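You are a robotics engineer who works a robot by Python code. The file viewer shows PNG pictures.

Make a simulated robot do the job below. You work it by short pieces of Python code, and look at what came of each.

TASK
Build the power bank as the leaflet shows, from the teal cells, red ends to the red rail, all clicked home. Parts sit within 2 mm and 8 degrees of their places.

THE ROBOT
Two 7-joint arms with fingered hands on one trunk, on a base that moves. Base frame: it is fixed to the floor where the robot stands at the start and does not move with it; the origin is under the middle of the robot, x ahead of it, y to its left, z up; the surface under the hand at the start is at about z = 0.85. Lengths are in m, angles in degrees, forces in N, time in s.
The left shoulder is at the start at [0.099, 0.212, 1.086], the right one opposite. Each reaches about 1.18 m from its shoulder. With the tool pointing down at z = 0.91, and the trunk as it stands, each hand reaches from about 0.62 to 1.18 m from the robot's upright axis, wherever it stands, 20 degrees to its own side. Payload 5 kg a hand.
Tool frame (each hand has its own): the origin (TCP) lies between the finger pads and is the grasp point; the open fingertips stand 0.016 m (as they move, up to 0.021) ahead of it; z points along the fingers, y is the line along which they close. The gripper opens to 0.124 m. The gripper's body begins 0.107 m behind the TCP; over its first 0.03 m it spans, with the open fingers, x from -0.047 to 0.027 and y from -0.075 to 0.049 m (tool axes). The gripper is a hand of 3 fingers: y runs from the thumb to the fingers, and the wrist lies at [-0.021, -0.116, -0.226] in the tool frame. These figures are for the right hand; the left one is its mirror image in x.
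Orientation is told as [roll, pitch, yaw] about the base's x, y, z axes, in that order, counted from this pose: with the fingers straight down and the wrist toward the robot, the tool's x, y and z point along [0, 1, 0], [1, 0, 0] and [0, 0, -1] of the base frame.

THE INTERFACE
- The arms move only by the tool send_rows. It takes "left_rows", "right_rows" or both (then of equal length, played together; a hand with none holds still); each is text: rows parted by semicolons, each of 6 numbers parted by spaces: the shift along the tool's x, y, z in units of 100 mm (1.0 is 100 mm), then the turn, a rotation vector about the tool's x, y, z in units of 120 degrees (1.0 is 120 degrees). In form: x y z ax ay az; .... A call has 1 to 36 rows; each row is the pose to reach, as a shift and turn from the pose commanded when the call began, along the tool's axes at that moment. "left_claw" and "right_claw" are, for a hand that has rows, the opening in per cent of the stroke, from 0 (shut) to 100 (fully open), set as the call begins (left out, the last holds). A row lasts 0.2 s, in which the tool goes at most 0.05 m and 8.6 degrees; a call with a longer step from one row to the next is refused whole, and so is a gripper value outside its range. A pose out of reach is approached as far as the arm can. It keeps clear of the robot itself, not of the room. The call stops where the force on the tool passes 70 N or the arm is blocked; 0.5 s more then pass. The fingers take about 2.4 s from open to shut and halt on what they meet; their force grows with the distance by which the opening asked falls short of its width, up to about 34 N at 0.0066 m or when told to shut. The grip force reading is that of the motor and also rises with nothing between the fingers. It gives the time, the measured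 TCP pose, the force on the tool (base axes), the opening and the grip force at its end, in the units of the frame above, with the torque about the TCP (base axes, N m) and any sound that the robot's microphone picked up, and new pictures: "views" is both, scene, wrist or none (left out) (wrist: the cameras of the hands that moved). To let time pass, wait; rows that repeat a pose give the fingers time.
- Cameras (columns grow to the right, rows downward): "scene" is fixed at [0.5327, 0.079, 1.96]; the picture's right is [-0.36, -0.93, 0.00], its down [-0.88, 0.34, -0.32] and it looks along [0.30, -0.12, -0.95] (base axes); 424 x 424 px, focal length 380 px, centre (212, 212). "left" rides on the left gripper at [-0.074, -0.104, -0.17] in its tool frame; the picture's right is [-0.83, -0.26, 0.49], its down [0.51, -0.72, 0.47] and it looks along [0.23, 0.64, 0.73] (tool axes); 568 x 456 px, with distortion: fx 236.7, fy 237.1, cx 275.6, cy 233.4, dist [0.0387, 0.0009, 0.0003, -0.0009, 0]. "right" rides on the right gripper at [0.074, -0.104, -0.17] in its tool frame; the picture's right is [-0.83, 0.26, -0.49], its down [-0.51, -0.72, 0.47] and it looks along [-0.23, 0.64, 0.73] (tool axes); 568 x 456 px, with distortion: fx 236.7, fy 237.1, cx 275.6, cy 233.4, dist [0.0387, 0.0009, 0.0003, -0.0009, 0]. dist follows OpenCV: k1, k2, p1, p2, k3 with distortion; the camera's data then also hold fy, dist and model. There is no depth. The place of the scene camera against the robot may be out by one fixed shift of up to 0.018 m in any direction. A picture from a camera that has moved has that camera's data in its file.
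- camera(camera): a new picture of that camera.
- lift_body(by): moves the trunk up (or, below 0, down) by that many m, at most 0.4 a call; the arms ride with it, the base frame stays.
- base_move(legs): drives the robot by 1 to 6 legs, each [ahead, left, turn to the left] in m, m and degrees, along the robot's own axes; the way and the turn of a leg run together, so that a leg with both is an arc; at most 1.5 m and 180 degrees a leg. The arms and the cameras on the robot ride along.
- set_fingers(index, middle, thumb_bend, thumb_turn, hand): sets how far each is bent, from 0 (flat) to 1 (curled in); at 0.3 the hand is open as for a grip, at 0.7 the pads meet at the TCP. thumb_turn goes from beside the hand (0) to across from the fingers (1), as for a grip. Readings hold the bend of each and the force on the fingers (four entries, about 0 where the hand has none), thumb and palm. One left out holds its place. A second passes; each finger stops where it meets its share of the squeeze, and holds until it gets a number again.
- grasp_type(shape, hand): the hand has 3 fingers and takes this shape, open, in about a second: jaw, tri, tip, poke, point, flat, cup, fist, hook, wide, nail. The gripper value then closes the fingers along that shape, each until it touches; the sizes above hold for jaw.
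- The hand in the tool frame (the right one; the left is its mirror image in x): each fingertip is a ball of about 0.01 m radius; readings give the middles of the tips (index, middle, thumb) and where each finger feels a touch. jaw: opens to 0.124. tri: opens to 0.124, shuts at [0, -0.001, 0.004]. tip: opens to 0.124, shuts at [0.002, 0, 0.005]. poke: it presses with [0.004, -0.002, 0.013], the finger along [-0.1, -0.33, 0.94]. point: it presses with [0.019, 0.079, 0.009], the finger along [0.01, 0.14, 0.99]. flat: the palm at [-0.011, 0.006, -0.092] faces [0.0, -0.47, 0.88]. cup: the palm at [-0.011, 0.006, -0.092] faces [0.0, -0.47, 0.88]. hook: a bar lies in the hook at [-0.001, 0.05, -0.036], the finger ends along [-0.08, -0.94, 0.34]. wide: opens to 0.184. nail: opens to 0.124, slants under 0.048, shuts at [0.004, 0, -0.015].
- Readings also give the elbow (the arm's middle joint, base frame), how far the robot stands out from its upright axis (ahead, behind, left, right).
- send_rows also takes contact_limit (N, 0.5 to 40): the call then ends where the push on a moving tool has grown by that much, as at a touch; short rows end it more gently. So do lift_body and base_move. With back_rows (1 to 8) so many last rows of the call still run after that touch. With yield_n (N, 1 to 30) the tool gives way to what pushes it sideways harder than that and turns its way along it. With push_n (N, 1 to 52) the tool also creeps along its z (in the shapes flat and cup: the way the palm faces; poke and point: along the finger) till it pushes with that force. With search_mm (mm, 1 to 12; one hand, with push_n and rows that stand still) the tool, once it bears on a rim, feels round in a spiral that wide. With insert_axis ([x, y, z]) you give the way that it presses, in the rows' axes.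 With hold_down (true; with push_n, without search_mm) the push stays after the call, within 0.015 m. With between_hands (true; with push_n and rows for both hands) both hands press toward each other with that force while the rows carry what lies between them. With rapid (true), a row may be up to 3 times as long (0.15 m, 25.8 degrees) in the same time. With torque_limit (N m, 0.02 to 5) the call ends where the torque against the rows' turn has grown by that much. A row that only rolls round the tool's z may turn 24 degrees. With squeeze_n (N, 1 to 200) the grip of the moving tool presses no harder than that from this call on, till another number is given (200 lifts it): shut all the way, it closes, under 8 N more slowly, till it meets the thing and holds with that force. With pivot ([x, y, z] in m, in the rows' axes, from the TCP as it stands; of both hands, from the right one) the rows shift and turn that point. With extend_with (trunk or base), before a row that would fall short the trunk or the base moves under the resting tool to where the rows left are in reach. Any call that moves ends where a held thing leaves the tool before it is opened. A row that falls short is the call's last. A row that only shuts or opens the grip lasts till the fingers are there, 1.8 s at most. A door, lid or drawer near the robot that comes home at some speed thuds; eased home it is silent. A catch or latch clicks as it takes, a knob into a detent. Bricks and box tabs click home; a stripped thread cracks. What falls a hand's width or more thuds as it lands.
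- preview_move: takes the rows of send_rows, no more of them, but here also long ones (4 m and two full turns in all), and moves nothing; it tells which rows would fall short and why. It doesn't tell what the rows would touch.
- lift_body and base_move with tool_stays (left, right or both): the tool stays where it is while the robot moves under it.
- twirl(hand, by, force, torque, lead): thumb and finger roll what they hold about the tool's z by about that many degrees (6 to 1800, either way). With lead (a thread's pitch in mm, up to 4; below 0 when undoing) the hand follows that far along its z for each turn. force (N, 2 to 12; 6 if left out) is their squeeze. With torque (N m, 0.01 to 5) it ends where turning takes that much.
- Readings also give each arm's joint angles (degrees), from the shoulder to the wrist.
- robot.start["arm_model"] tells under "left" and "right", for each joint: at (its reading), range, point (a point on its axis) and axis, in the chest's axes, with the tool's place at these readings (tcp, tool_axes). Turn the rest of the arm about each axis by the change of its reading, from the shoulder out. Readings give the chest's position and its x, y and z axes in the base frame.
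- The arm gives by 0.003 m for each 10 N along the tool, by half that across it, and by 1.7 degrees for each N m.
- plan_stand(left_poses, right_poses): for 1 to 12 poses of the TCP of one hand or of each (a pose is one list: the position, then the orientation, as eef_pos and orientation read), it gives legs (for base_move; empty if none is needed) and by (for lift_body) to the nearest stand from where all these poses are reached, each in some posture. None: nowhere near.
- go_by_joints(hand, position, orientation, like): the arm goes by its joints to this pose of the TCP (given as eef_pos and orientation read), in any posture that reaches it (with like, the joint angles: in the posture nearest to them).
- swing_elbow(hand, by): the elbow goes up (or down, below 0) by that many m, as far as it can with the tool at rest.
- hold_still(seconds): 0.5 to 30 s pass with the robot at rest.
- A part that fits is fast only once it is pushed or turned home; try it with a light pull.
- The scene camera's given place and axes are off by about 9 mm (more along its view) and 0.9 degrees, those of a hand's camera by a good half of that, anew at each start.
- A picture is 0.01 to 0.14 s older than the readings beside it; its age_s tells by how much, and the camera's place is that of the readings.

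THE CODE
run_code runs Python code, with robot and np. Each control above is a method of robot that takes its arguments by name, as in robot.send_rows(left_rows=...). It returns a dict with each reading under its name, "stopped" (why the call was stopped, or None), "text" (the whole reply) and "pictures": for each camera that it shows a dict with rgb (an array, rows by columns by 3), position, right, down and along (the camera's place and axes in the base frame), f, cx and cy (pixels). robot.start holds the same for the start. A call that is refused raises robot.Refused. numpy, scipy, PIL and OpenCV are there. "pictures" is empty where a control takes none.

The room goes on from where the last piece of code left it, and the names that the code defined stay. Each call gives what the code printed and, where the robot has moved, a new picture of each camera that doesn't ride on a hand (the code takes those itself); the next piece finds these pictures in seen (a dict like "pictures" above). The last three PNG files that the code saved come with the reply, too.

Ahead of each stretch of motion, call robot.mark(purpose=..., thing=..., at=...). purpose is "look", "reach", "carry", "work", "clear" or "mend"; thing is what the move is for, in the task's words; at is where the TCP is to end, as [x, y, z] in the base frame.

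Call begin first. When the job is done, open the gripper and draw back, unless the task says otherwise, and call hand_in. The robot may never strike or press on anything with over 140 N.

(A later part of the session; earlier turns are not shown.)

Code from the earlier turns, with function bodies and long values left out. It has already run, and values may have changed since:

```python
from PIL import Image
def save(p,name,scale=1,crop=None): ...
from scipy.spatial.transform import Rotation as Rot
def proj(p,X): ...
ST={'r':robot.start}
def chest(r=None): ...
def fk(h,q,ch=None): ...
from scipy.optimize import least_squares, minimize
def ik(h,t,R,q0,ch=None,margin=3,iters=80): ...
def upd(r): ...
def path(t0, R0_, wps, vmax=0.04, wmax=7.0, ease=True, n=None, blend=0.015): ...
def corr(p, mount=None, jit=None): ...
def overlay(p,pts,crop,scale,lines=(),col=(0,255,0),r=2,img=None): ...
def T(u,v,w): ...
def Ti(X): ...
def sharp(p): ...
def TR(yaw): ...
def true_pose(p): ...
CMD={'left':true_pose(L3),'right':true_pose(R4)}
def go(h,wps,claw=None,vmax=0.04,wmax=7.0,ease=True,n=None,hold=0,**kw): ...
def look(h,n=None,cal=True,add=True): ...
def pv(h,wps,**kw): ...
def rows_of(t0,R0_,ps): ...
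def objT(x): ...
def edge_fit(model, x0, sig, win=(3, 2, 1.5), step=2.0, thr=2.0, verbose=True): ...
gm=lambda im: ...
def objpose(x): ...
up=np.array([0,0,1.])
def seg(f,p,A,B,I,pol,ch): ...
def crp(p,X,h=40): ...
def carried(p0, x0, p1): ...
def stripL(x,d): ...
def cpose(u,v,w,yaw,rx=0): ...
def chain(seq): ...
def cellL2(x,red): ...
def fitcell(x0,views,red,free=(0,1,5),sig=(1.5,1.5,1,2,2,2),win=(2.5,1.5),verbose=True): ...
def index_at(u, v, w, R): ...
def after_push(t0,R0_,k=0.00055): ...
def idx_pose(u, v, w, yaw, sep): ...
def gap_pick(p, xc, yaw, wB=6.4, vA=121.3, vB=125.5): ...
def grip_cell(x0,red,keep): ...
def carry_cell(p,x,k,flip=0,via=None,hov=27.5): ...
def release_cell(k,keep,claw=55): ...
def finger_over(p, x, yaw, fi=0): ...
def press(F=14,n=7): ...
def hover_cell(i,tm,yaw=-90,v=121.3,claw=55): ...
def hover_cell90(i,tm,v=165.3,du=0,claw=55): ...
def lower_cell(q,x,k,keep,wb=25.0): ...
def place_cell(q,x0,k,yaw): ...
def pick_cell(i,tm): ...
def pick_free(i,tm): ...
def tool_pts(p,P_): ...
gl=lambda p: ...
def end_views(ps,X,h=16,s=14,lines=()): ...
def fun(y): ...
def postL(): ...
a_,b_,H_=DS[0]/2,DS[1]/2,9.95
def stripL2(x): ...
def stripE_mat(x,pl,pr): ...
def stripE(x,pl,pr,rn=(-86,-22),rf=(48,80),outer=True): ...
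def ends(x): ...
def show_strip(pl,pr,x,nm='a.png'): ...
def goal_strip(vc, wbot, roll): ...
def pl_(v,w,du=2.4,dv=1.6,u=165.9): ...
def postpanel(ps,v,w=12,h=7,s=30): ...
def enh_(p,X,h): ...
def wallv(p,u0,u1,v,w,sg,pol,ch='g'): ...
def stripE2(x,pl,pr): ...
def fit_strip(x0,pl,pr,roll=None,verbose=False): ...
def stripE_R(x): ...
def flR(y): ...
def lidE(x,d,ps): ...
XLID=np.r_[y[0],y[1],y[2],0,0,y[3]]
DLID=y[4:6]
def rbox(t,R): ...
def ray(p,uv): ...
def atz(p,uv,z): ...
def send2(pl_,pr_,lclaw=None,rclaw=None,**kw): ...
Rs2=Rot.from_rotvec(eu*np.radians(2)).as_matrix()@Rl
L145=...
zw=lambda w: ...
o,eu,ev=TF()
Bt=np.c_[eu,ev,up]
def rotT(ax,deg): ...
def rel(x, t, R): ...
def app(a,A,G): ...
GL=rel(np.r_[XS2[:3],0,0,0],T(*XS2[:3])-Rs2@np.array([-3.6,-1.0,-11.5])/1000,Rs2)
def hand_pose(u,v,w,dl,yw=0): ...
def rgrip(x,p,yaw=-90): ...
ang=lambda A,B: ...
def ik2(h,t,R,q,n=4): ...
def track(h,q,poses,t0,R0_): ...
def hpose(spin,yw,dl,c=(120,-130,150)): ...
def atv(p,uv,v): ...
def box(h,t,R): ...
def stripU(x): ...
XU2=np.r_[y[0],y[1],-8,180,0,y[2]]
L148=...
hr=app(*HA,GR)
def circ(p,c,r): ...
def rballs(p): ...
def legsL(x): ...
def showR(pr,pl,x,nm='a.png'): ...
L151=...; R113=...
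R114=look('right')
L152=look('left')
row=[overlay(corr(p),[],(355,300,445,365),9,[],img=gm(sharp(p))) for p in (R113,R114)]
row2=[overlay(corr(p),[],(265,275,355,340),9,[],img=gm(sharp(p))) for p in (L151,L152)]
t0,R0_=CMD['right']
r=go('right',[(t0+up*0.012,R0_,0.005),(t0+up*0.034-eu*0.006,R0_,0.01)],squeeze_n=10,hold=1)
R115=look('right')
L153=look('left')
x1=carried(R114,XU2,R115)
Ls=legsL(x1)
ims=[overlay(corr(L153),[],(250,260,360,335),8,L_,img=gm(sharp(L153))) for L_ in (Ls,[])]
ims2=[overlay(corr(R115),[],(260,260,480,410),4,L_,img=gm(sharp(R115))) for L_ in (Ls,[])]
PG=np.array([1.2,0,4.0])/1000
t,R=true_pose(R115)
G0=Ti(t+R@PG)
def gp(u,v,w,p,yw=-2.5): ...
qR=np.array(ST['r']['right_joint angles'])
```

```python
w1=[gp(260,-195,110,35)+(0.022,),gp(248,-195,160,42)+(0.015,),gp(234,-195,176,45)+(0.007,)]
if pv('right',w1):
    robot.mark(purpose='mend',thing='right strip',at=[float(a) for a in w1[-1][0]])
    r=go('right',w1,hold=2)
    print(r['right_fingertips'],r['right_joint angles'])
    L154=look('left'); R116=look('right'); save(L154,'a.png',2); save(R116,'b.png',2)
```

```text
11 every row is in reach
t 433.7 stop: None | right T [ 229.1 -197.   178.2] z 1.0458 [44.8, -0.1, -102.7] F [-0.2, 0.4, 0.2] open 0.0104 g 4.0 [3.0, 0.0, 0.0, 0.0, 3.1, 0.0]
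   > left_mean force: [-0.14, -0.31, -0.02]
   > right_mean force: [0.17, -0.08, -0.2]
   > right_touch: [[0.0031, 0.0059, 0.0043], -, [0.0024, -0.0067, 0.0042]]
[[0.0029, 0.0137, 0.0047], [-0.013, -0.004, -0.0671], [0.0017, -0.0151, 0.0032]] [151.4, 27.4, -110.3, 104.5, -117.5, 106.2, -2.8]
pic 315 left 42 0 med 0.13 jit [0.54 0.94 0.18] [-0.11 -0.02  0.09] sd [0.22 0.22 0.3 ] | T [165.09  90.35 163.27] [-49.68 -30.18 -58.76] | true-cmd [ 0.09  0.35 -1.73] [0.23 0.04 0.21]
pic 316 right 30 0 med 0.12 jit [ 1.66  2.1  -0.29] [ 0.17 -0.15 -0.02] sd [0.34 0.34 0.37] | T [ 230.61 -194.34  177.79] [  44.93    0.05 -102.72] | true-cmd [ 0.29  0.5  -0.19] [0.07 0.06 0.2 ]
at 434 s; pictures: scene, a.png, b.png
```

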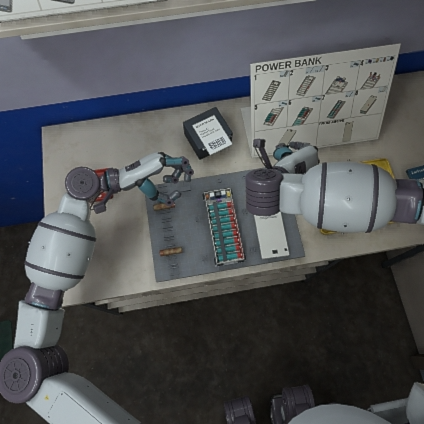

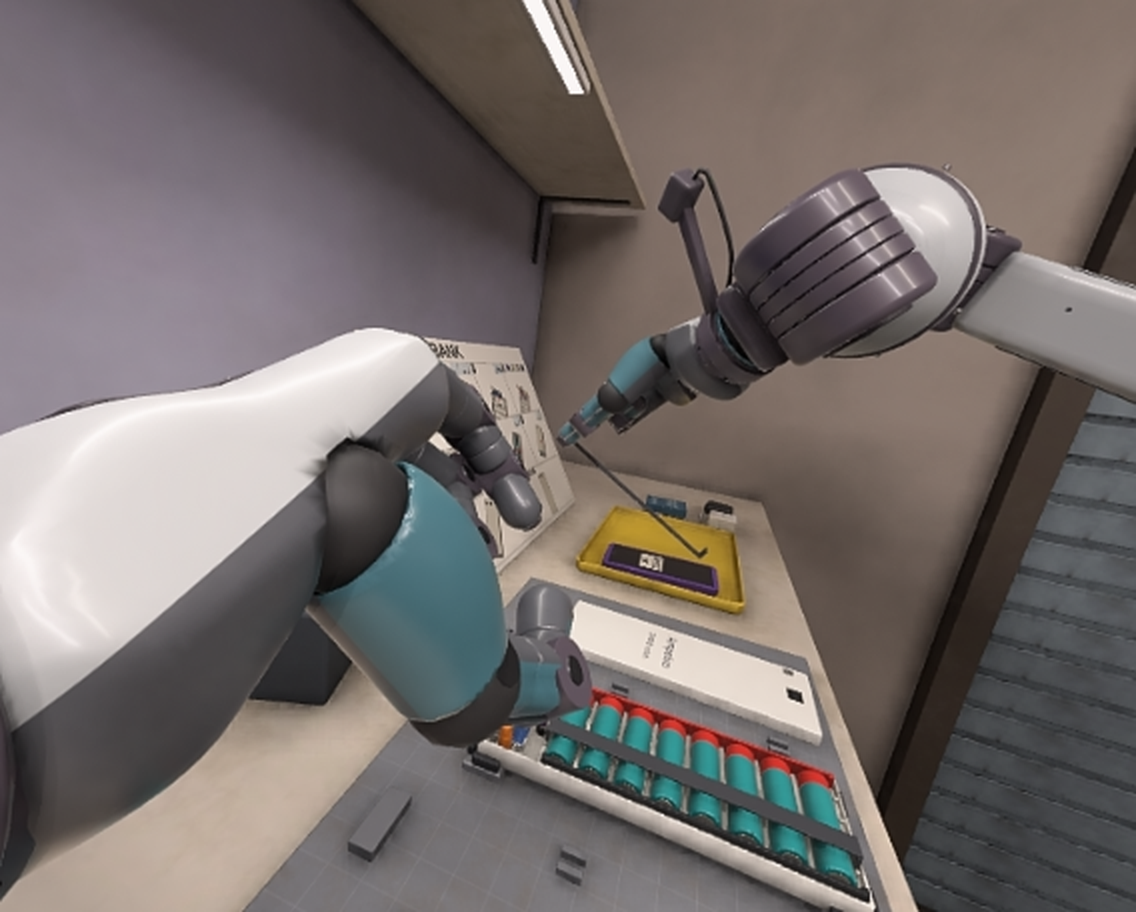

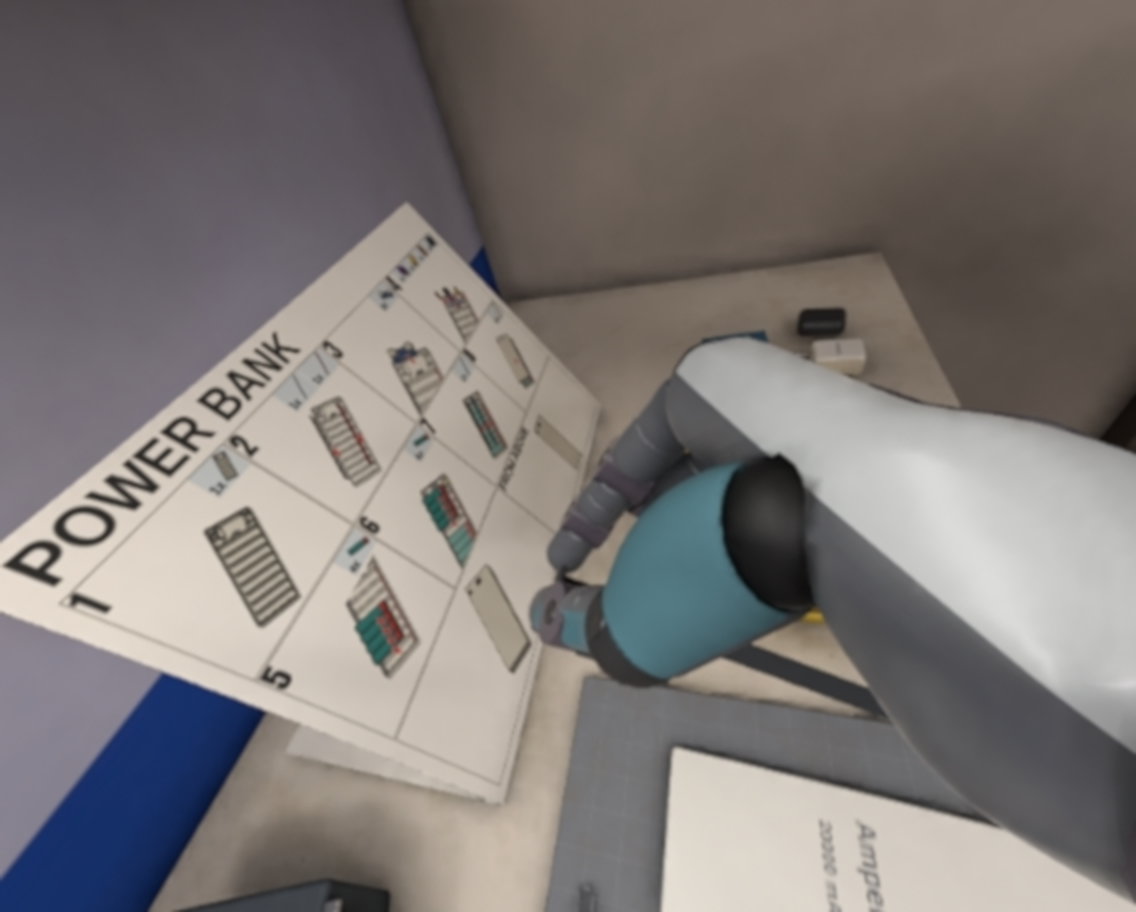

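```python
def hingepose(G,ang_,yw=0,rl=0):
    # strip pose from the pinch point G (tray mm), hinge angle (0 = upside down, free end to -u; 180 = upright), yaw and tilt of the hinge axis
    A=Rot.from_euler('z',yw,degrees=True)*Rot.from_euler('x',rl,degrees=True)*Rot.from_euler('y',-ang_,degrees=True)*Rot.from_euler('x',180,degrees=True)
    return np.r_[np.array(G)-A.apply([a_-1.2,0,-H_+1.5]),A.as_euler('xyz',degrees=True)]
t,R=true_pose(R116); G1=Ti(t+R@np.array([2.6,-0.4,4.2])/1000); print(np.round(G1,1))
def hmodel(y):
    f=objT(hingepose(G1,*y))
    return [seg(f,R116,(-15,-b_,0),(15,-b_,0),(0,1,0),-1,'g'),seg(f,R116,(-10,b_,-1),(20,b_,-1),(0,-1,0),-1,'g')]
def ffree(y): return objT(hingepose(G1,*y))((-a_,0,0))
def fun(y):
    q=corr(R116); f=objT(hingepose(G1,*y,0)); L_=proj(q,np.array([f((-40,0,0)),f((40,0,0))])); d=L_[1]-L_[0]; n=np.array([-d[1],d[0]])/np.linalg.norm(d)
    return np.r_[proj(corr(L154),ffree([*y,0]))-np.array([701,556])/2,(np.array([820,679])/2-L_[0])@n]
o_=least_squares(fun,[30,-3.]); print(o_.x,o_.fun); xh=hingepose(G1,*o_.x)
Ls=legsL(xh)
Image.fromarray(np.hstack([overlay(corr(L154),[],(265,200,375,300),8,Ls,img=gm(sharp(L154))),overlay(corr(R116),[],(250,230,470,430),4,Ls,img=gm(sharp(R116)))])).save('a.png')
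qR=np.array(ST['r']['right_joint angles']); CH=chest()
for pa,pb in ((-15,70),(-25,60),(-35,55),(-5,80),(-45,45)):
    w1=[gp(190,-160,190,pa)]
    q,m,e,dq=track('right',qR,w1,*CMD['right'])
    w2=[gp(110,-118,175,pb)]
    q2,m2,e2,dq2=track('right',q,w2,*w1[-1])
    print(pa,pb,np.round(q).astype(int),m,e,'|',np.round(q2).astype(int),m2,e2,'elbow',np.round(fk('right',q2)[2][3],2))
```

```text
[ 235.4 -194.1  176.7]
[30.3544  0.842 ] [-0.289  -0.4928  0.1239]
-15 70 [ 160    8 -129   67  -63  114  -53] 1 0.1 | [ 163   11 -125  123 -115  110   41] 4 0.1 elbow [ 0.55 -0.37  1.37]
-25 60 [ 162   -1 -145   57  -49  114  -68] 0 0.1 | [ 164   14 -122  121 -109  107   31] 2 0.2 elbow [ 0.54 -0.39  1.37]
-35 55 [ 161    0 -146   58  -46  114  -73] 0 35.1 | [ 165   15 -121  120 -105  105   26] 1 0.2 elbow [ 0.53 -0.39  1.38]
-5 80 [ 159   14 -120   75  -73  113  -41] 2 0.1 | [ 163    7 -130  124 -119  112   51] 3 0.2 elbow [ 0.56 -0.33  1.37]
-45 45 [ 161    1 -146   60  -45  114  -77] 0 72.7 | [ 166   16 -120  117  -98  102   17] 0 36.0 elbow [ 0.52 -0.4   1.39]
at 434 s; pictures: a.png
```

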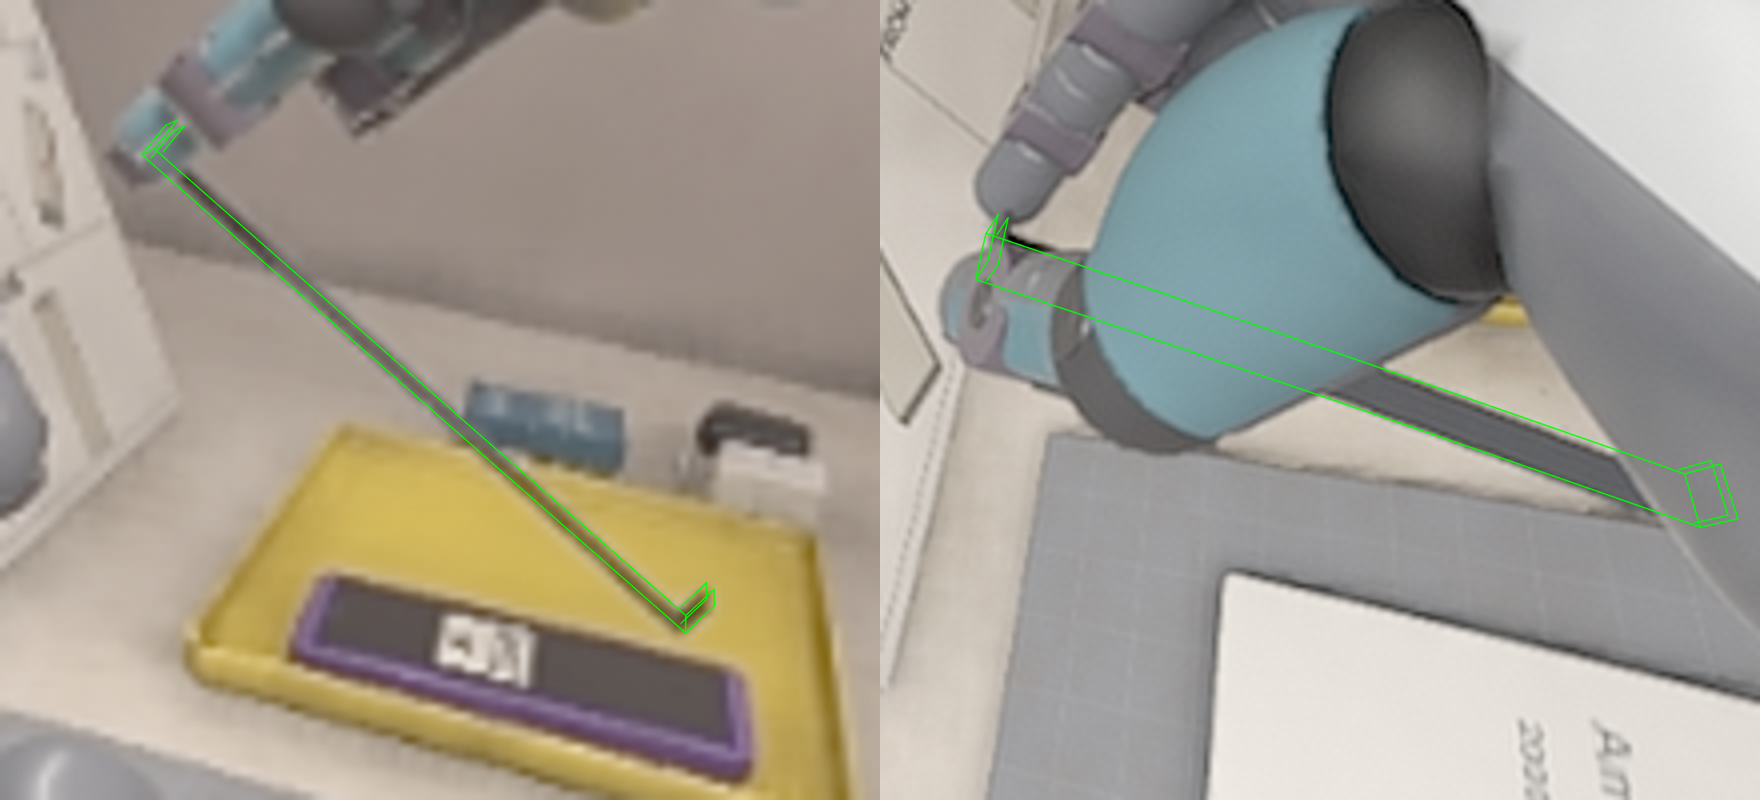

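```python
GR=rel(xh,*true_pose(R116)); qL=np.array(ST['r']['left_joint angles'])
for spin,yw,dl,c in [(-45,-20,30,(130,-120,160)),(-45,-20,20,(130,-120,150)),(-30,-20,25,(130,-120,140)),(-20,-15,25,(140,-120,130)),(-10,-10,30,(140,-120,130)),(-30,-10,30,(140,-120,150))]:
    a,A=hpose(spin,yw,dl,c); hr=app(a,A,GR); hl=app(a,A,GL)
    q2,m,e,dq=track('right',qR,[hr],*CMD['right']); q3,m3,e3,dq3=track('left',qL,[hl],*CMD['left'])
    print((spin,yw,dl,c),'R',np.round(q2).astype(int),m,e,'turn',ang(hr[1],CMD['right'][1]),'elbow',np.round(fk('right',q2)[2][3],2),'L',np.round(q3).astype(int),m3,e3,'turn',ang(hl[1],Rs2))
    for h,(t,R) in (('right',hr),('left',hl)):
        B=box(h,t,R); print('     ',h,'TCP',np.round(Ti(t)),'box',np.round(B[:-2].min(0)),np.round(B[:-2].max(0)),'cam',np.round(B[-2]),'wrist',np.round(B[-1]))
    ps=path(*CMD['right'],[hr],0.04,8,True,None); low=[]
    for t,R in ps:
        A_=R@GR[1].T; a__=t-A_@GR[0]; low.append(Ti(a__+A_@np.array([-0.09,0,0])))
    low=np.array(low); print('      free end path w min',low[:,2].min().round(),'u',low[:,0].min().round(),low[:,0].max().round(),'v',low[:,1].min().round(),low[:,1].max().round(),len(ps))
```

```text
(-45, -20, 30, (130, -120, 160)) R [ 96  50 -62  95 -32  51 -28] 13 0.1 turn 138 elbow [ 0.41 -0.63  0.95] L [104  39 -61  94 134 -44 -16] 15 0.1 turn 65
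      right TCP [ 193. -122.  102.] box [  70. -279.    9.] [244. -91. 162.] cam [ 225. -327.   57.] wrist [ 143. -371.  117.]
      left TCP [ 129. -129.  152.] box [  75. -168.  103.] [241.  29. 271.] cam [ 75.  56. 243.] wrist [159. 119. 205.]
      free end path w min 80.0 u 48.0 82.0 v -188.0 -90.0 19
(-45, -20, 20, (130, -120, 150)) R [103  52 -67  96 -38  53 -18] 13 0.1 turn 130 elbow [ 0.41 -0.64  0.98] L [ 95  37 -54  94 140 -43 -21] 14 0.0 turn 74
      right TCP [ 190. -132.   89.] box [  65. -290.   10.] [ 242. -103.  158.] cam [ 220. -342.   76.] wrist [ 142. -375.  148.]
      left TCP [ 129. -130.  143.] box [  75. -159.   87.] [244.  27. 246.] cam [ 80.  67. 206.] wrist [160. 123. 154.]
      free end path w min 80.0 u 49.0 82.0 v -187.0 -86.0 18
(-30, -20, 25, (130, -120, 140)) R [ 99  53 -65 100 -44  42 -27] 13 0.1 turn 126 elbow [ 0.39 -0.64  0.97] L [ 94  33 -51  89 139 -52 -37] 14 0.2 turn 66
      right TCP [ 202. -138.   96.] box [  77. -296.    2.] [ 244. -104.  161.] cam [ 213. -351.   89.] wrist [ 116. -375.  138.]
      left TCP [ 129. -130.  133.] box [  84. -163.   77.] [236.  26. 250.] cam [ 86.  72. 183.] wrist [182. 119. 154.]
      free end path w min 79.0 u 49.0 83.0 v -188.0 -90.0 17
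(-20, -15, 25, (140, -120, 130)) R [ 99  52 -64  98 -47  42 -35] 14 0.1 turn 122 elbow [ 0.4  -0.64  0.97] L [ 92  32 -48  88 139 -53 -47] 14 0.2 turn 65
      right TCP [ 218. -139.   98.] box [ 102. -296.   -0.] [ 256. -107.  163.] cam [ 232. -351.  103.] wrist [ 129. -375.  138.]
      left TCP [ 141. -130.  124.] box [  98. -161.   68.] [234.  27. 241.] cam [ 88.  73. 157.] wrist [187. 120. 140.]
      free end path w min 79.0 u 55.0 84.0 v -189.0 -97.0 17
(-10, -10, 30, (140, -120, 130)) R [ 96  51 -61  97 -43  40 -47] 14 0.1 turn 123 elbow [ 0.4  -0.63  0.95] L [ 94  33 -49  90 136 -53 -53] 14 0.2 turn 60
      right TCP [ 222. -137.  111.] box [ 119. -295.    4.] [ 255. -103.  170.] cam [ 237. -349.  107.] wrist [ 131. -375.  124.]
      left TCP [ 142. -130.  123.] box [ 104. -163.   74.] [217.  26. 248.] cam [ 82.  71. 157.] wrist [182. 119. 160.]
      free end path w min 78.0 u 51.0 84.0 v -190.0 -104.0 17
(-30, -10, 30, (140, -120, 150)) R [ 99  47 -62  90 -35  55 -39] 14 0.0 turn 131 elbow [ 0.43 -0.62  0.95] L [ 99  39 -57  96 133 -40 -29] 15 0.1 turn 63
      right TCP [ 214. -122.  107.] box [ 105. -280.    6.] [264. -95. 169.] cam [ 262. -328.   83.] wrist [ 171. -372.  127.]
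      left TCP [ 141. -129.  142.] box [  88. -164.   90.] [232.  31. 266.] cam [ 62.  57. 208.] wrist [150. 122. 185.]
      free end path w min 80.0 u 52.0 83.0 v -189.0 -103.0 18
at 434 s; pictures: none, as the robot has not moved
```

```python
HA=hpose(-45,-20,27,(130,-120,185)); hr=app(*HA,GR); hl=app(*HA,GL)
psr=path(*CMD['right'],[hr],0.04,7.5,True,None); n=len(psr)
hb=(hl[0]-hl[1][:,2]*0.065,hl[1])
psl=[CMD['left']]*7+path(*CMD['left'],[hb],0.04,7.5,True,n-7)
print(n,[round(box('right',t,R)[:,2].min()) for t,R in psr])
pr=robot.preview_move(left_rows=rows_of(*CMD['left'],psl),right_rows=rows_of(*CMD['right'],psr)); print(pr['text'][:300])
if 'every row is in reach' in pr['text']:
    robot.mark(purpose='mend',thing='right strip',at=[float(a) for a in hr[0]])
    r=send2(psl+[psl[-1]],psr+[psr[-1]])
    print(r['right_fingertips'],r.get('right_touch'),r['left_fingertips'])
    L155=look('left'); R117=look('right'); save(L155,'a.png',2); save(R117,'b.png',2)
```

```text
20 [155, 146, 138, 131, 124, 118, 113, 108, 105, 102, 94, 86, 79, 73, 68, 65, 58, 49, 41, 37]
every row is in reach
left fingertips at the last pose, as now bent (base frame): [[0.887, -0.164, 1.102], [0.907, -0.114, 1.096], [0.864, -0.127, 1.075]]
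right fingertips at the last pose, as now bent (base frame): [[0.899, -0.198, 0.985], [0.854, -0.259, 0.989], [0.911, -0.217, 1.003]]
t 438.4 stop: None | left T [152.3 -80.4 209.8] [-52.7, -31.8, -57.2] F [-0.1, -0.1, 0.4] open 0.0303 [0.0, 0.1, 0.0, 0.0, 0.0, 0.1]
t 438.4 stop: None | right T [ 191.6 -126.2  126. ] [-108.9, 37.9, 128.7] F [0.1, 0.4, -0.6] open 0.0106 [3.7, 0.0, 0.0, 0.0, 3.7, 0.0]
[]
[[0.0029, 0.0137, 0.0047], [-0.0132, -0.0028, -0.071], [0.0005, -0.0139, 0.0031]] [[0.0025, 0.0069, 0.0046], None, [0.0019, -0.0045, 0.0036]] [[-0.0032, 0.0241, -0.0144], [0.0119, -0.0046, -0.0575], [-0.0025, -0.0263, -0.016]]
pic 317 left 37 0 med 0.07 jit [1.01 0.67 0.01] [ 0.13 -0.02  0.09] sd [0.38 0.33 0.29] | T [152.93 -78.73 209.68] [-52.54 -31.71 -57.18] | true-cmd [ 0.2  -0.06 -0.84] [ 0.22 -0.21  0.31]
pic 318 right 84 0 med 0.15 jit [ 2.07 -1.24 -0.08] [0.07 0.09 0.2 ] sd [0.07 0.13 0.06] | T [ 193.75 -126.27  125.7 ] [-108.88   37.8   128.92] | true-cmd [ 1.54 -1.5  -0.2 ] [-0.14 -0.02  0.11]
at 438 s; pictures: scene, a.png, b.png
```

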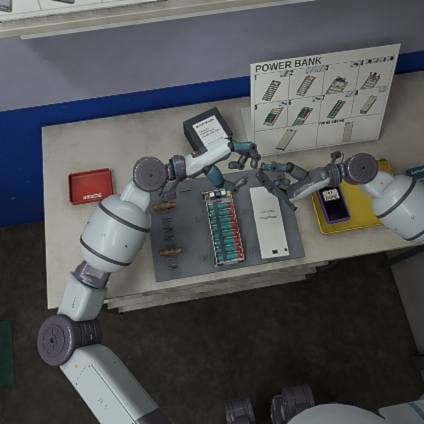

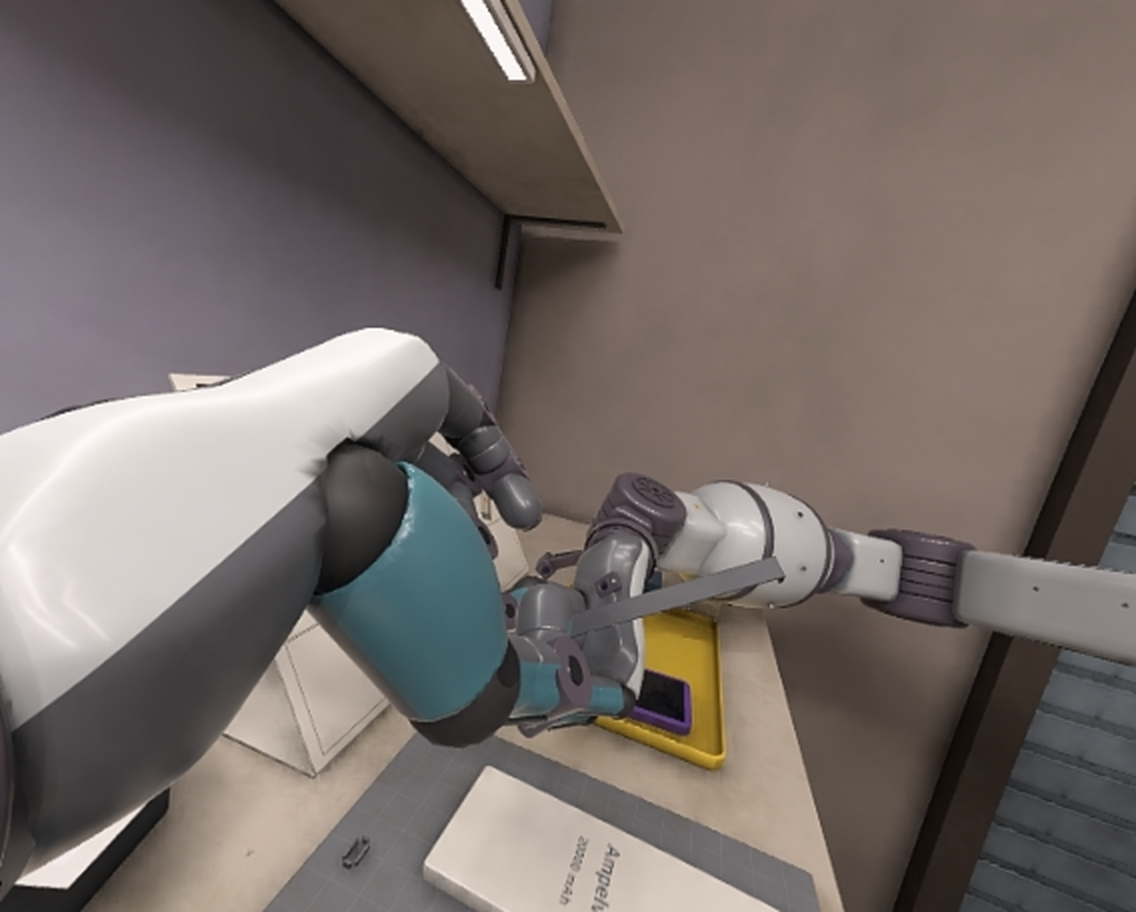

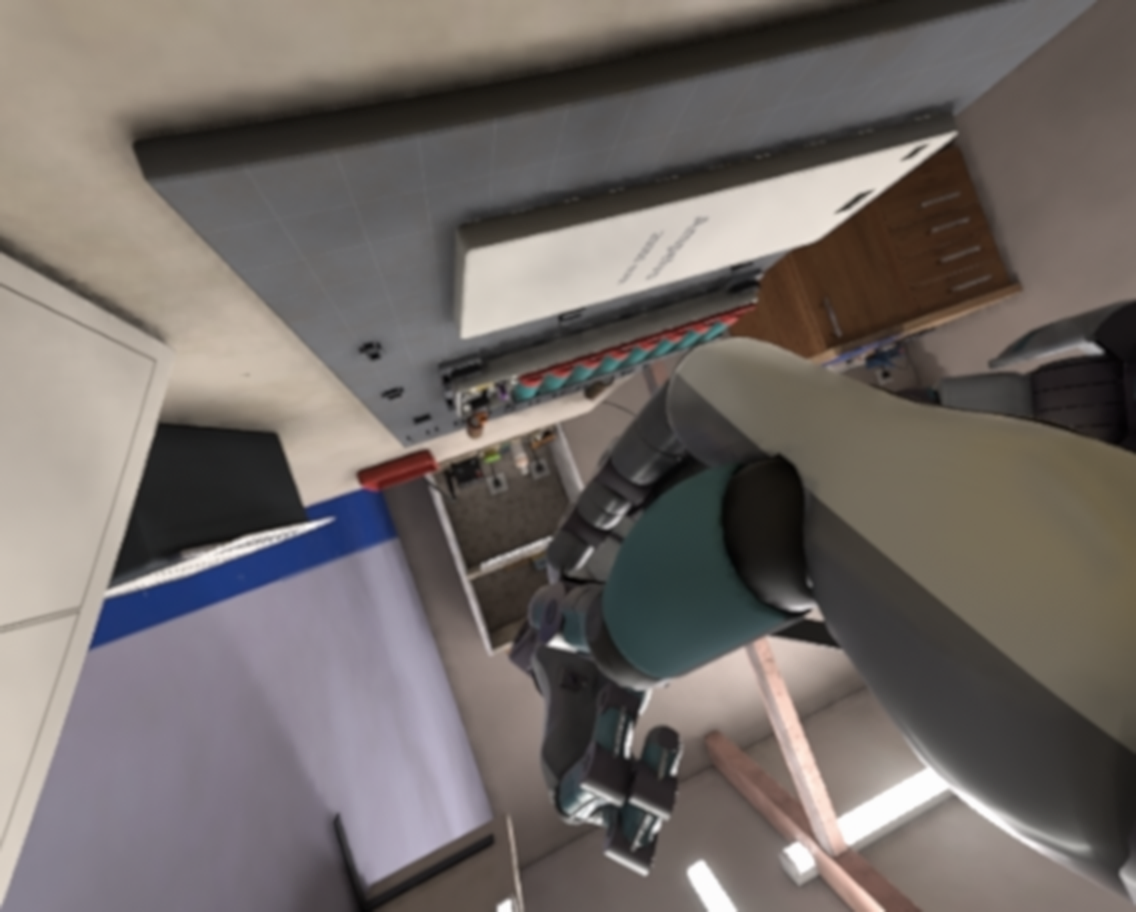

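```python
def xof(a,A): return np.r_[Ti(a),Rot.from_matrix(Bt.T@A).as_euler('xyz',degrees=True)]
PS=np.array([a_-1.2,0,-H_+1.5])/1000
def spose(y,pr):
    # y: pinch point offset (right tool axes, mm), turn about the strip's own axes (deg)
    t,R=true_pose(pr); A=R@GR[1].T@Rot.from_rotvec(np.radians(y[3:6])).as_matrix()
    G=t+R@(np.array([1.9,0,4.0])+y[:3])/1000
    return xof(G-A@PS,A)
def fun(y):
    f=objT(spose(np.r_[0,0,0,y],R117)); ql=corr(L155); q=corr(R117)
    def dl(q,uv,P0,P1):
        L_=proj(q,np.array([f(P0),f(P1)])); d=L_[1]-L_[0]; n=np.array([-d[1],d[0]])/np.linalg.norm(d); return (np.array(uv)/2-.25-L_[0])@n
    return np.r_[proj(ql,f((-a_,0,0)))-np.array([779,567])/2+.25,dl(ql,(600,617),(-40,0,0),(40,0,0)),dl(q,(815,631),(-40,0,0),(40,0,0)),y[0]/20]
o_=least_squares(fun,[0,0,0.]); print(o_.x,o_.fun); yh=np.r_[0,0,0,o_.x]
def showH(x,pl,pr,nm='a.png'):
    Ls=legsL(x); f=objT(x); P_=[(pl,f((-70,0,0)),22),(pl,f((-15,0,0)),22),(pr,f((0,0,0)),33),(pr,f((85,0,-4)),22)]
    Image.fromarray(np.vstack([np.hstack([overlay(corr(p),[],crp(p,X,h),462/(2*h),L_,img=gm(sharp(p)))[:460,:460] for p,X,h in P_]) for L_ in (Ls,[])])).save(nm)
showH(spose(yh,R117),L155,R117)
```

```text
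[ -3.4553 -14.9725  -2.7179] [-0.1634  0.2452  0.1061  0.278  -0.1728]
at 438 s; pictures: a.png
```

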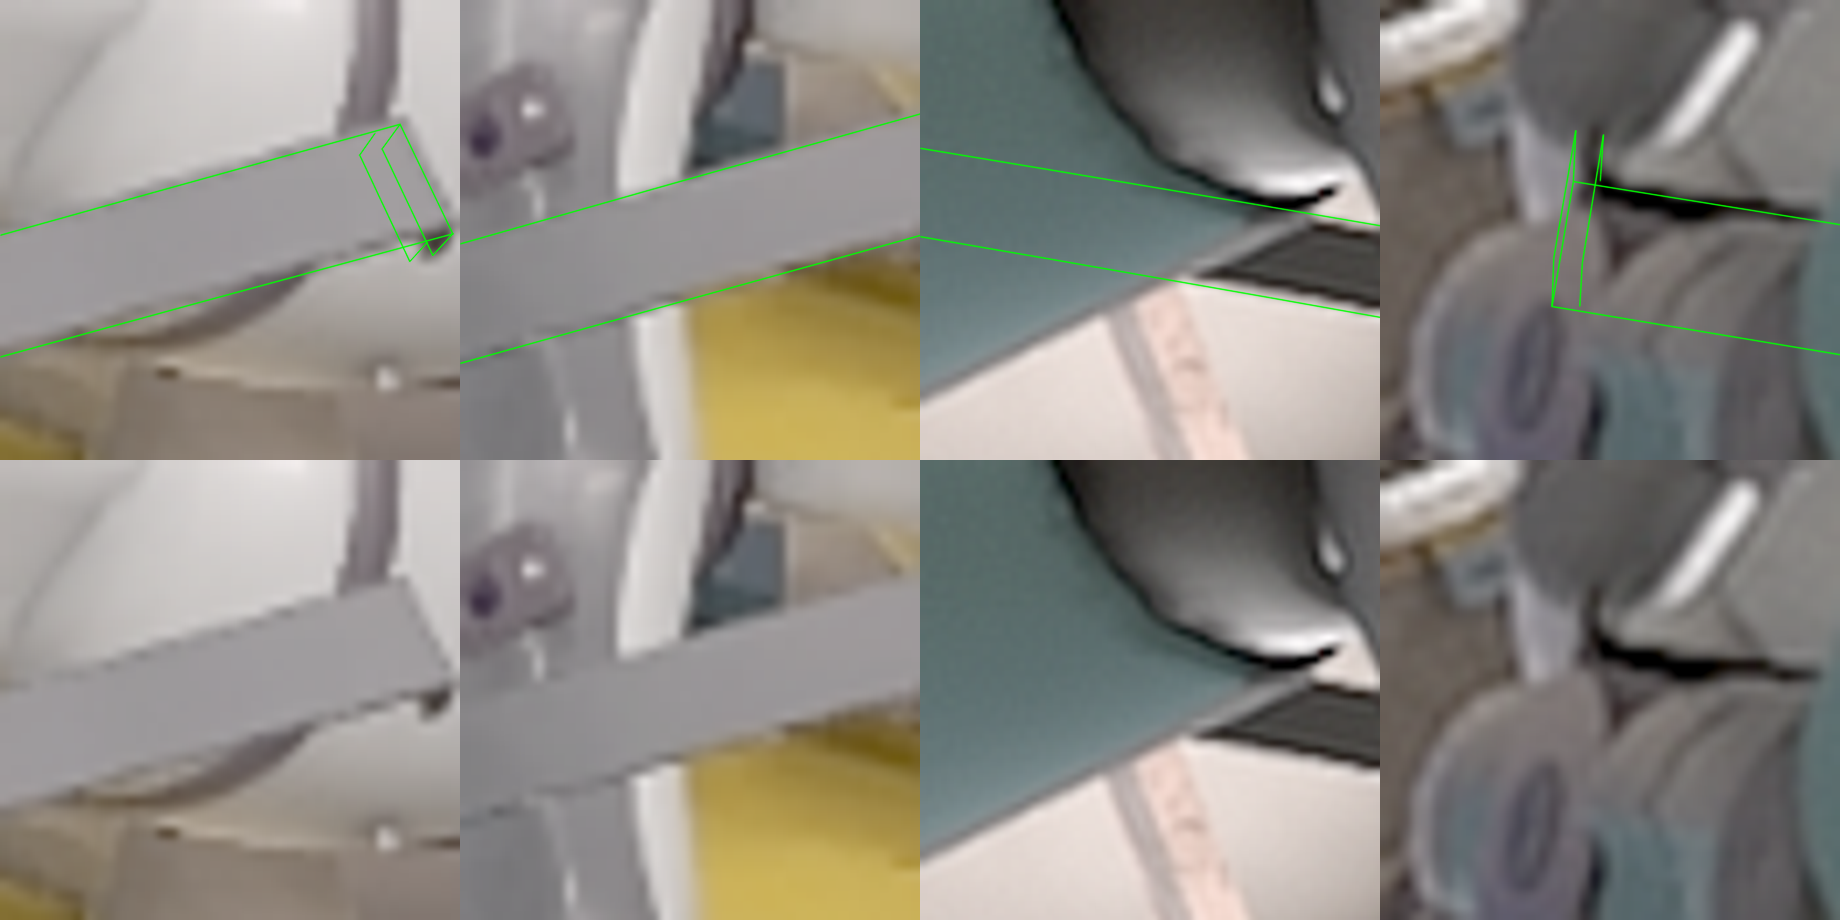

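```python
r=upd(robot.hold_still(seconds=1)); print(r['time_s'],r['right_fingertips'],r['right_finger forces'],r.get('right_touch'))
L156=look('left'); R118=look('right')
showH(spose(yh,R117),L156,R118)
```

```text
439.4 [[0.0029, 0.0137, 0.0047], [-0.0136, -0.0033, -0.069], [0.0005, -0.0139, 0.0031]] [3.3, 0.0, 0.2, 0.1, 3.4, 0.1] [[0.0019, 0.0071, 0.0048], None, [0.002, -0.0052, 0.0044]]
pic 319 left 34 0 med 0.08 jit [1.   0.74 0.14] [ 0.12 -0.02  0.09] sd [0.38 0.34 0.29] | T [152.72 -78.7  209.93] [-52.55 -31.73 -57.18] | true-cmd [-0.01 -0.03 -0.6 ] [ 0.2  -0.21  0.31]
pic 320 right 83 0 med 0.12 jit [ 1.99 -1.25 -0.08] [0.05 0.03 0.27] sd [0.09 0.14 0.06] | T [ 193.56 -126.41  125.76] [-108.88   37.87  128.97] | true-cmd [ 1.35 -1.64 -0.14] [-0.19 -0.07  0.16]
at 439 s; pictures: scene, a.png
```

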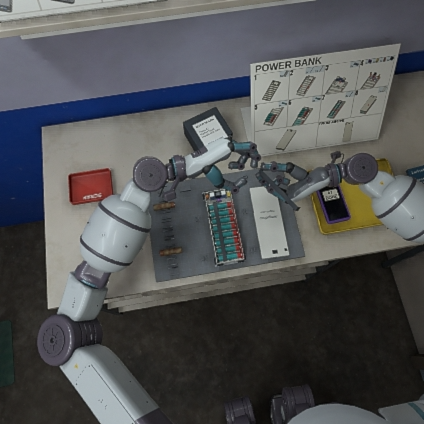

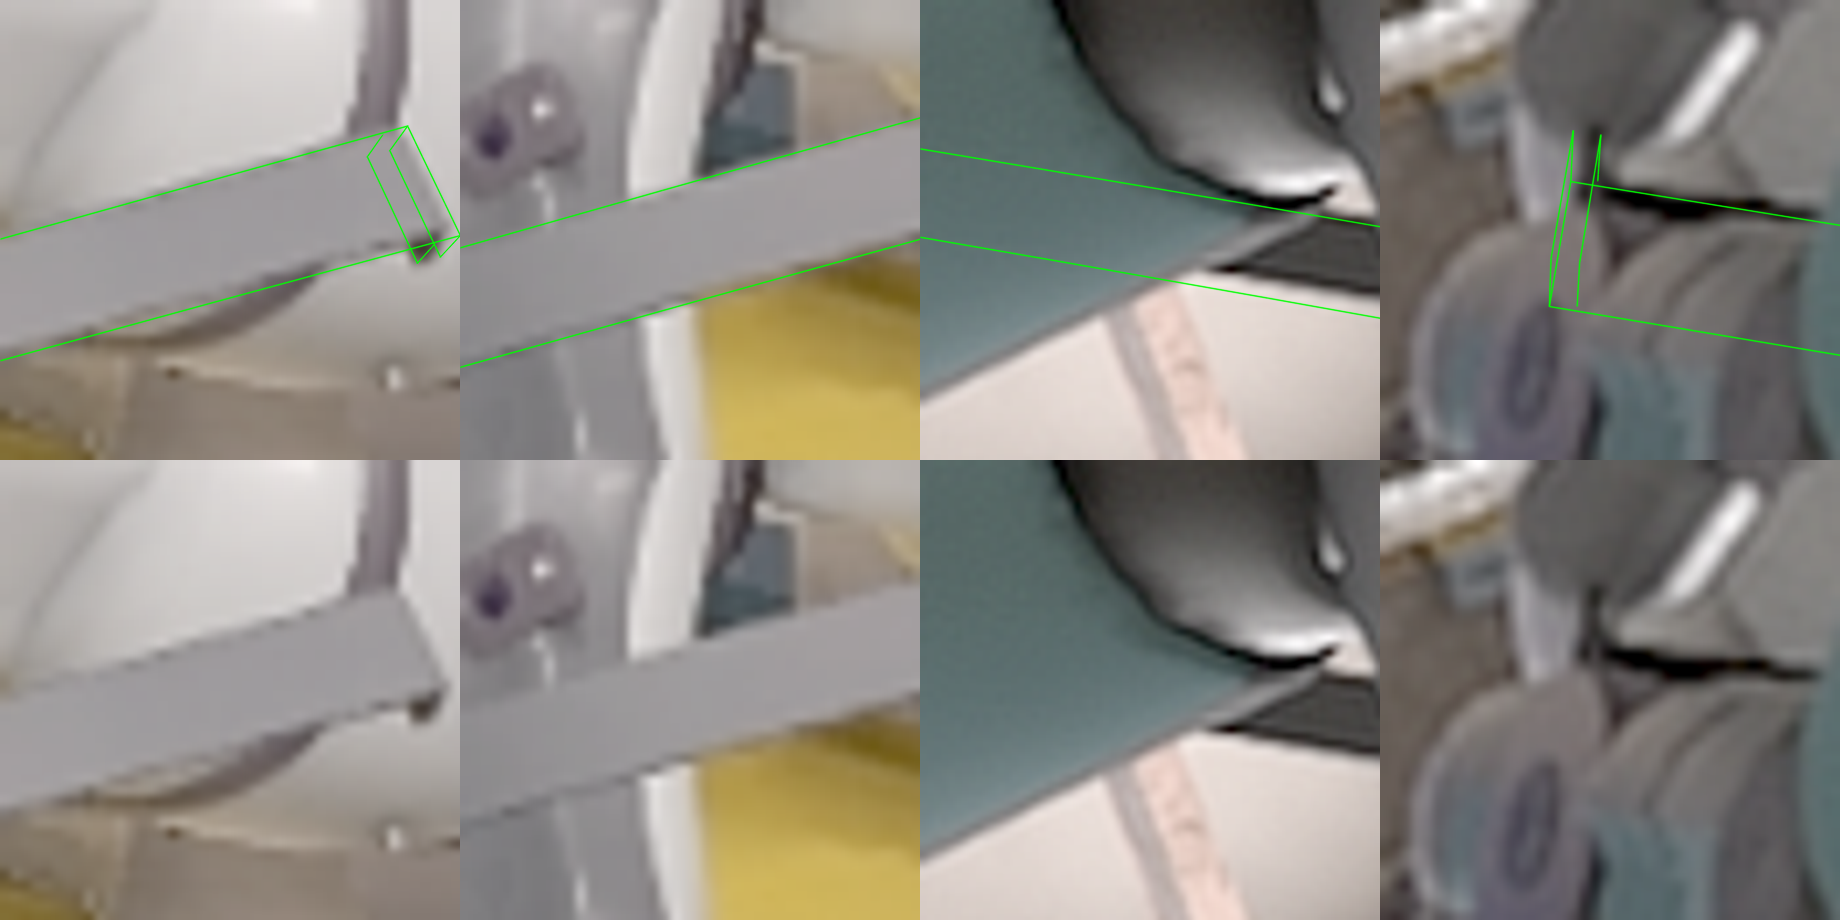

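```python
def hE(x,pl,pr,xl=(-86,-8),xr=(-22,-4)):
    f=objT(x)
    E=[seg(f,pl,(xl[0],-b_,0),(xl[1],-b_,0),(0,1,0),0,'g'),seg(f,pl,(xl[0],b_,-.8),(xl[1],b_,-.8),(0,-1,0),0,'g'),seg(f,pl,(-a_,-b_+1,0),(-a_,b_-1,0),(1,0,0),0,'g')]
    if pr is not None: E+=[seg(f,pr,(xr[0],-b_,0),(xr[1],-b_,0),(0,1,0),-1,'g'),seg(f,pr,(xr[0],b_,-1),(xr[1]-8,b_,-1),(0,-1,0),-1,'g')]
    return E
def hfit(y0,pl,pr,**k):
    y=edge_fit(lambda y:hE(spose(y,pr),pl,pr,**k),y0,[.7,.7,.7,3,5,3],win=(3,2,1.5),thr=5); return y
y1=hfit(yh,L155,R117); y2=hfit(y1,L156,R118)
x2=spose(y2,R118); a2,A2=objpose(x2); print('normal',np.round(Bt.T@A2[:,2],2),'x',np.round(Bt.T@A2[:,0],2),np.round(x2,1))
GR2=rel(x2,*true_pose(R118)); qL=np.array(ST['r']['left_joint angles']); qR=np.array(ST['r']['right_joint angles']); CH=chest()
for spin in (-45,-60,-75):
  for yw in (-35,-20,-5):
    a,A=hpose(spin,yw,4,(130,-125,185)); hr=app(a,A,GR2); hl=app(a,A,GL)
    q2,m,e,dq=track('right',qR,[hr],*CMD['right']); q3,m3,e3,dq3=track('left',qL,[hl],*CMD['left'])
    print((spin,yw),'R',np.round(q2).astype(int),m,e,'turn',ang(hr[1],CMD['right'][1]),'L',np.round(q3).astype(int),m3,e3,dq3,'turn',ang(hl[1],CMD['left'][1]),ang(hl[1],Rs2),'L wrist',np.round(box('left',*hl)[-1]),'elbow',np.round(fk('left',q3)[2][3],2))
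```

```text
x [ -1.89   0.76  -1.88  -3.17 -16.81  -1.75] 
sd [0.51 0.45 0.54 2.4  0.49 0.32]
317:35/-0.02 317:31/0.17 317:5/-0.08 318:12/0.06 318:1/-1.20
x [ -2.06   1.12  -2.28   0.91 -19.04  -0.66] 
sd [0.54 0.42 0.53 2.01 0.48 0.31]
319:33/0.04 319:30/0.10 319:5/-0.07 320:12/0.05 320:4/1.49
normal [0.04 0.77 0.64] x [ 0.84  0.32 -0.44] [ 119.5 -146.5  169.9  -44.5   26.    21.1]
(-45, -35) R [133  55 -91 109 -71  49  46] 35 0.1 turn 46 L [ 90  24 -41  82 147 -62 -22] 17 0.0 6 turn 27 86 L wrist [217.  95. 123.] elbow [0.65 0.28 0.85]
(-45, -20) R [128  52 -85 101 -59  59  25] 42 0.1 turn 39 L [ 85  29 -40  93 141 -43 -20] 23 0.2 7 turn 23 89 L wrist [157. 110. 123.] elbow [0.63 0.33 0.83]
(-45, -5) R [126  47 -81  92 -52  71   8] 44 0.1 turn 37 L [ 83  35 -44 104 135 -22 -16] 27 0.1 10 turn 27 93 L wrist [ 96. 109. 123.] elbow [0.61 0.38 0.84]
(-60, -35) R [129  55 -88 105 -56  52  43] 39 0.1 turn 48 L [ 92  29 -47  85 145 -56  -6] 19 0.0 4 turn 29 89 L wrist [202. 104. 140.] elbow [0.66 0.32 0.88]
(-60, -20) R [125  50 -83  96 -48  65  26] 45 0.0 turn 43 L [ 89  35 -48  97 139 -36  -3] 25 0.2 5 turn 27 93 L wrist [140. 115. 140.] elbow [0.63 0.37 0.87]
(-60, -5) R [124  44 -81  86 -43  80  12] 35 0.1 turn 43 L [ 92  42 -56 108 131 -13   6] 27 0.2 11 turn 33 99 L wrist [ 77. 110. 140.] elbow [0.62 0.42 0.9 ]
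(-75, -35) R [124  54 -85 102 -43  54  41] 42 0.0 turn 53 L [ 96  33 -52  88 141 -53  11] 23 0.2 7 turn 37 93 L wrist [190. 111. 161.] elbow [0.66 0.34 0.9 ]
(-75, -20) R [122  48 -82  92 -37  71  28] 44 0.0 turn 51 L [ 96  40 -56 100 136 -32  17] 26 0.1 8 turn 38 99 L wrist [127. 118. 161.] elbow [0.64 0.4  0.92]
(-75, -5) R [123  42 -82  81 -34  87  18] 28 0.0 turn 53 L [107  48 -74 110 126  -6  32] 28 0.1 12 turn 43 106 L wrist [ 64. 109. 161.] elbow [0.64 0.45 0.99]
at 439 s; pictures: none, as the robot has not moved
```

```python
print('elbows',ST['r']['left_elbow'],ST['r']['right_elbow'],qL,np.round(Ti(fk('left',qL)[2][[3,5]])))
print('table edge',[np.round(Ti(atz(L148,np.array(a)/2,zw(-12)))) for a in ((790,590),(850,745),(905,880))])
def armclear(h,q):
    P=Ti(fk(h,q,CH)[2][[3,5]]); s=np.linspace(0,1,21)[:,None]; X=P[0]+s*(P[1]-P[0]); rad=np.interp(s[:,0],[0,.3,.6,.8,1],[60,50,80,75,60])
    d=np.hypot(np.maximum(0,-75-X[:,0]),np.maximum(0,X[:,2]+12))-rad; return round(d.min())
def track0(h,q,poses,t0,R0_):
    for t,R in path(t0,R0_,poses,0.02,4,False,None): q,e=ik(h,t,R,q,CH,margin=2,iters=20)
    return q
print('now',armclear('left',qL))
for w in (200,240):
 for spin in (-50,-70):
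  for yw,dl in ((-20,5),(-10,5),(-15,12)):
    a,A=hpose(spin,yw,dl,(130,-125,w)); hr=app(a,A,GR2); hl=app(a,A,GL)
    q2,m,e,dq=track('right',qR,[hr],*CMD['right']); q3,m3,e3,dq3=track('left',qL,[hl],*CMD['left']); q4=track0('left',qL,[hl],*CMD['left'])
    print((w,spin,yw,dl),'R',m,e,ang(hr[1],CMD['right'][1]),armclear('right',q2),'L',np.round(q3).astype(int),m3,e3,'turn',ang(hl[1],CMD['left'][1]),'clear',armclear('left',q3),np.round(q4).astype(int),armclear('left',q4))
```

```text
elbows [0.6645, 0.3967, 0.9765] [0.4132, -0.6357, 0.9749] [104.9  40.  -55.2  90.4 137.3 -50.4 -15.2] [[-151.  426.  107.]
 [ 181.  170.  251.]]
table edge [array([ -45., -392.,  -12.]), array([ -48., -114.,  -12.]), array([-50., -11., -12.])]
now 81
(200, -50, -20, 5) R 42 0.1 39 211 L [ 88  32 -44  95 140 -40 -12] 24 0.2 turn 23 clear -8 [ 91  34 -49  95 147 -38 -17] 4
(200, -50, -10, 5) R 44 0.1 38 202 L [ 87  36 -46 102 136 -26  -9] 26 0.1 turn 25 clear 7 [ 90  38 -50 102 142 -24 -14] 16
(200, -50, -15, 12) R 46 0.0 31 186 L [ 94  37 -51  99 136 -33  -9] 27 0.1 turn 17 clear 29 [ 96  39 -54  99 140 -32 -11] 37
(200, -70, -20, 5) R 46 0.0 47 183 L [ 96  39 -54  99 136 -33  13] 26 0.1 turn 33 clear 37 [100  41 -60  99 144 -31   7] 55
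(200, -70, -10, 5) R 36 0.1 48 181 L [100  44 -62 106 130 -17  20] 27 0.1 turn 37 clear 67 [102  45 -66 106 138 -16  14] 74
(200, -70, -15, 12) R 44 0.0 42 160 L [103  43 -63 103 129 -27  20] 28 0.1 turn 31 clear 83 [107  44 -68 103 135 -25  16] 97
(240, -50, -20, 5) R 39 0.1 39 232 L [ 92  32 -44  96 140 -39  -9] 24 0.2 turn 23 clear 7 [ 95  35 -49  96 147 -37 -14] 22
(240, -50, -10, 5) R 41 0.1 38 218 L [ 92  37 -48 103 135 -25  -5] 27 0.1 turn 25 clear 28 [ 94  39 -51 103 141 -23  -9] 38
(240, -50, -15, 12) R 44 0.1 31 207 L [ 98  38 -52  99 136 -33  -5] 27 0.1 turn 17 clear 46 [ 99  39 -54  99 140 -32  -7] 55
(240, -70, -20, 5) R 43 0.1 47 206 L [100  39 -55 100 136 -33  17] 26 0.1 turn 33 clear 56 [103  41 -61 100 143 -30  11] 76
(240, -70, -10, 5) R 34 0.1 48 197 L [105  45 -64 107 130 -17  25] 27 0.2 turn 37 clear 94 [108  46 -68 107 137 -15  19] 108
(240, -70, -15, 12) R 43 0.0 42 183 L [108  44 -64 103 129 -27  24] 28 0.1 turn 31 clear 103 [111  45 -68 103 134 -25  20] 120
at 439 s; pictures: none, as the robot has not moved
```

```python
y3=y2.copy(); y3[4]-=3; GR3=rel(spose(y3,R118),*true_pose(R118))
HA=hpose(-70,-15,3,(130,-125,205)); hr=app(*HA,GR3); hl=app(*HA,GL)
psr=path(*CMD['right'],[hr],0.04,7.5,True,None); n=len(psr)
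hb=(hl[0]-hl[1][:,2]*0.045,hl[1])
psl=path(*CMD['left'],[hb],0.04,7.5,True,n)
pr=robot.preview_move(left_rows=rows_of(*CMD['left'],psl),right_rows=rows_of(*CMD['right'],psr)); print(n,pr['text'][:100])
if 'every row is in reach' in pr['text']:
    robot.mark(purpose='mend',thing='right strip',at=[float(a) for a in hr[0]])
    r=send2(psl,psr)
    print(r['right_fingertips'],r.get('right_touch'),r['left_fingertips'],r['left_elbow'])
    L157=look('left'); R119=look('right'); save(L157,'b.png',2); save(R119,'c.png',2)
    showH(spose(y3,R119),L157,R119)
```

```text
8 every row is in reach
left fingertips at the last pose, as now bent (base frame): [[0.886, -0.17, 1.
t 441.4 stop: None | left T [141.1 -95.8 204.5] [-85.1, -15.1, -32.7] F [-0.3, 0.2, -0.4] open 0.0303 [0.1, 0.0, 0.0, 0.0, 0.1, 0.0]
t 441.4 stop: None | right T [ 158.8 -138.7  123.4] [-56.2, 15.9, 154.9] F [0.2, -0.7, -0.3] open 0.0096 [4.4, 0.1, 0.0, 0.0, 4.3, 0.1]
[]
[[0.0029, 0.0137, 0.0047], [-0.0128, -0.003, -0.0706], [0.0005, -0.0139, 0.0031]] [[0.0019, 0.0057, 0.0039], None, [0.0005, -0.0059, 0.0045]] [[-0.0032, 0.0241, -0.0144], [0.0119, -0.0046, -0.0575], [-0.0025, -0.0263, -0.016]] [0.6308, 0.4226, 0.9241]
pic 321 left 23 0 med 0.08 jit [1.65 0.81 0.19] [ 0.07 -0.11  0.26] sd [0.36 0.28 0.36] | T [143.39 -94.38 204.2 ] [-84.96 -15.07 -32.41] | true-cmd [-0.28 -0.19 -0.33] [ 0.07 -0.23  0.02]
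pic 322 right 112 0 med 0.11 jit [ 1.03 -2.3  -1.22] [0.18 0.05 0.1 ] sd [0.1  0.1  0.08] | T [ 159.58 -140.51  122.01] [-56.34  15.76 154.91] | true-cmd [ 0.89 -2.04 -0.41] [0.35 0.21 0.06]
at 441 s; pictures: scene, b.png, c.png, a.png
```

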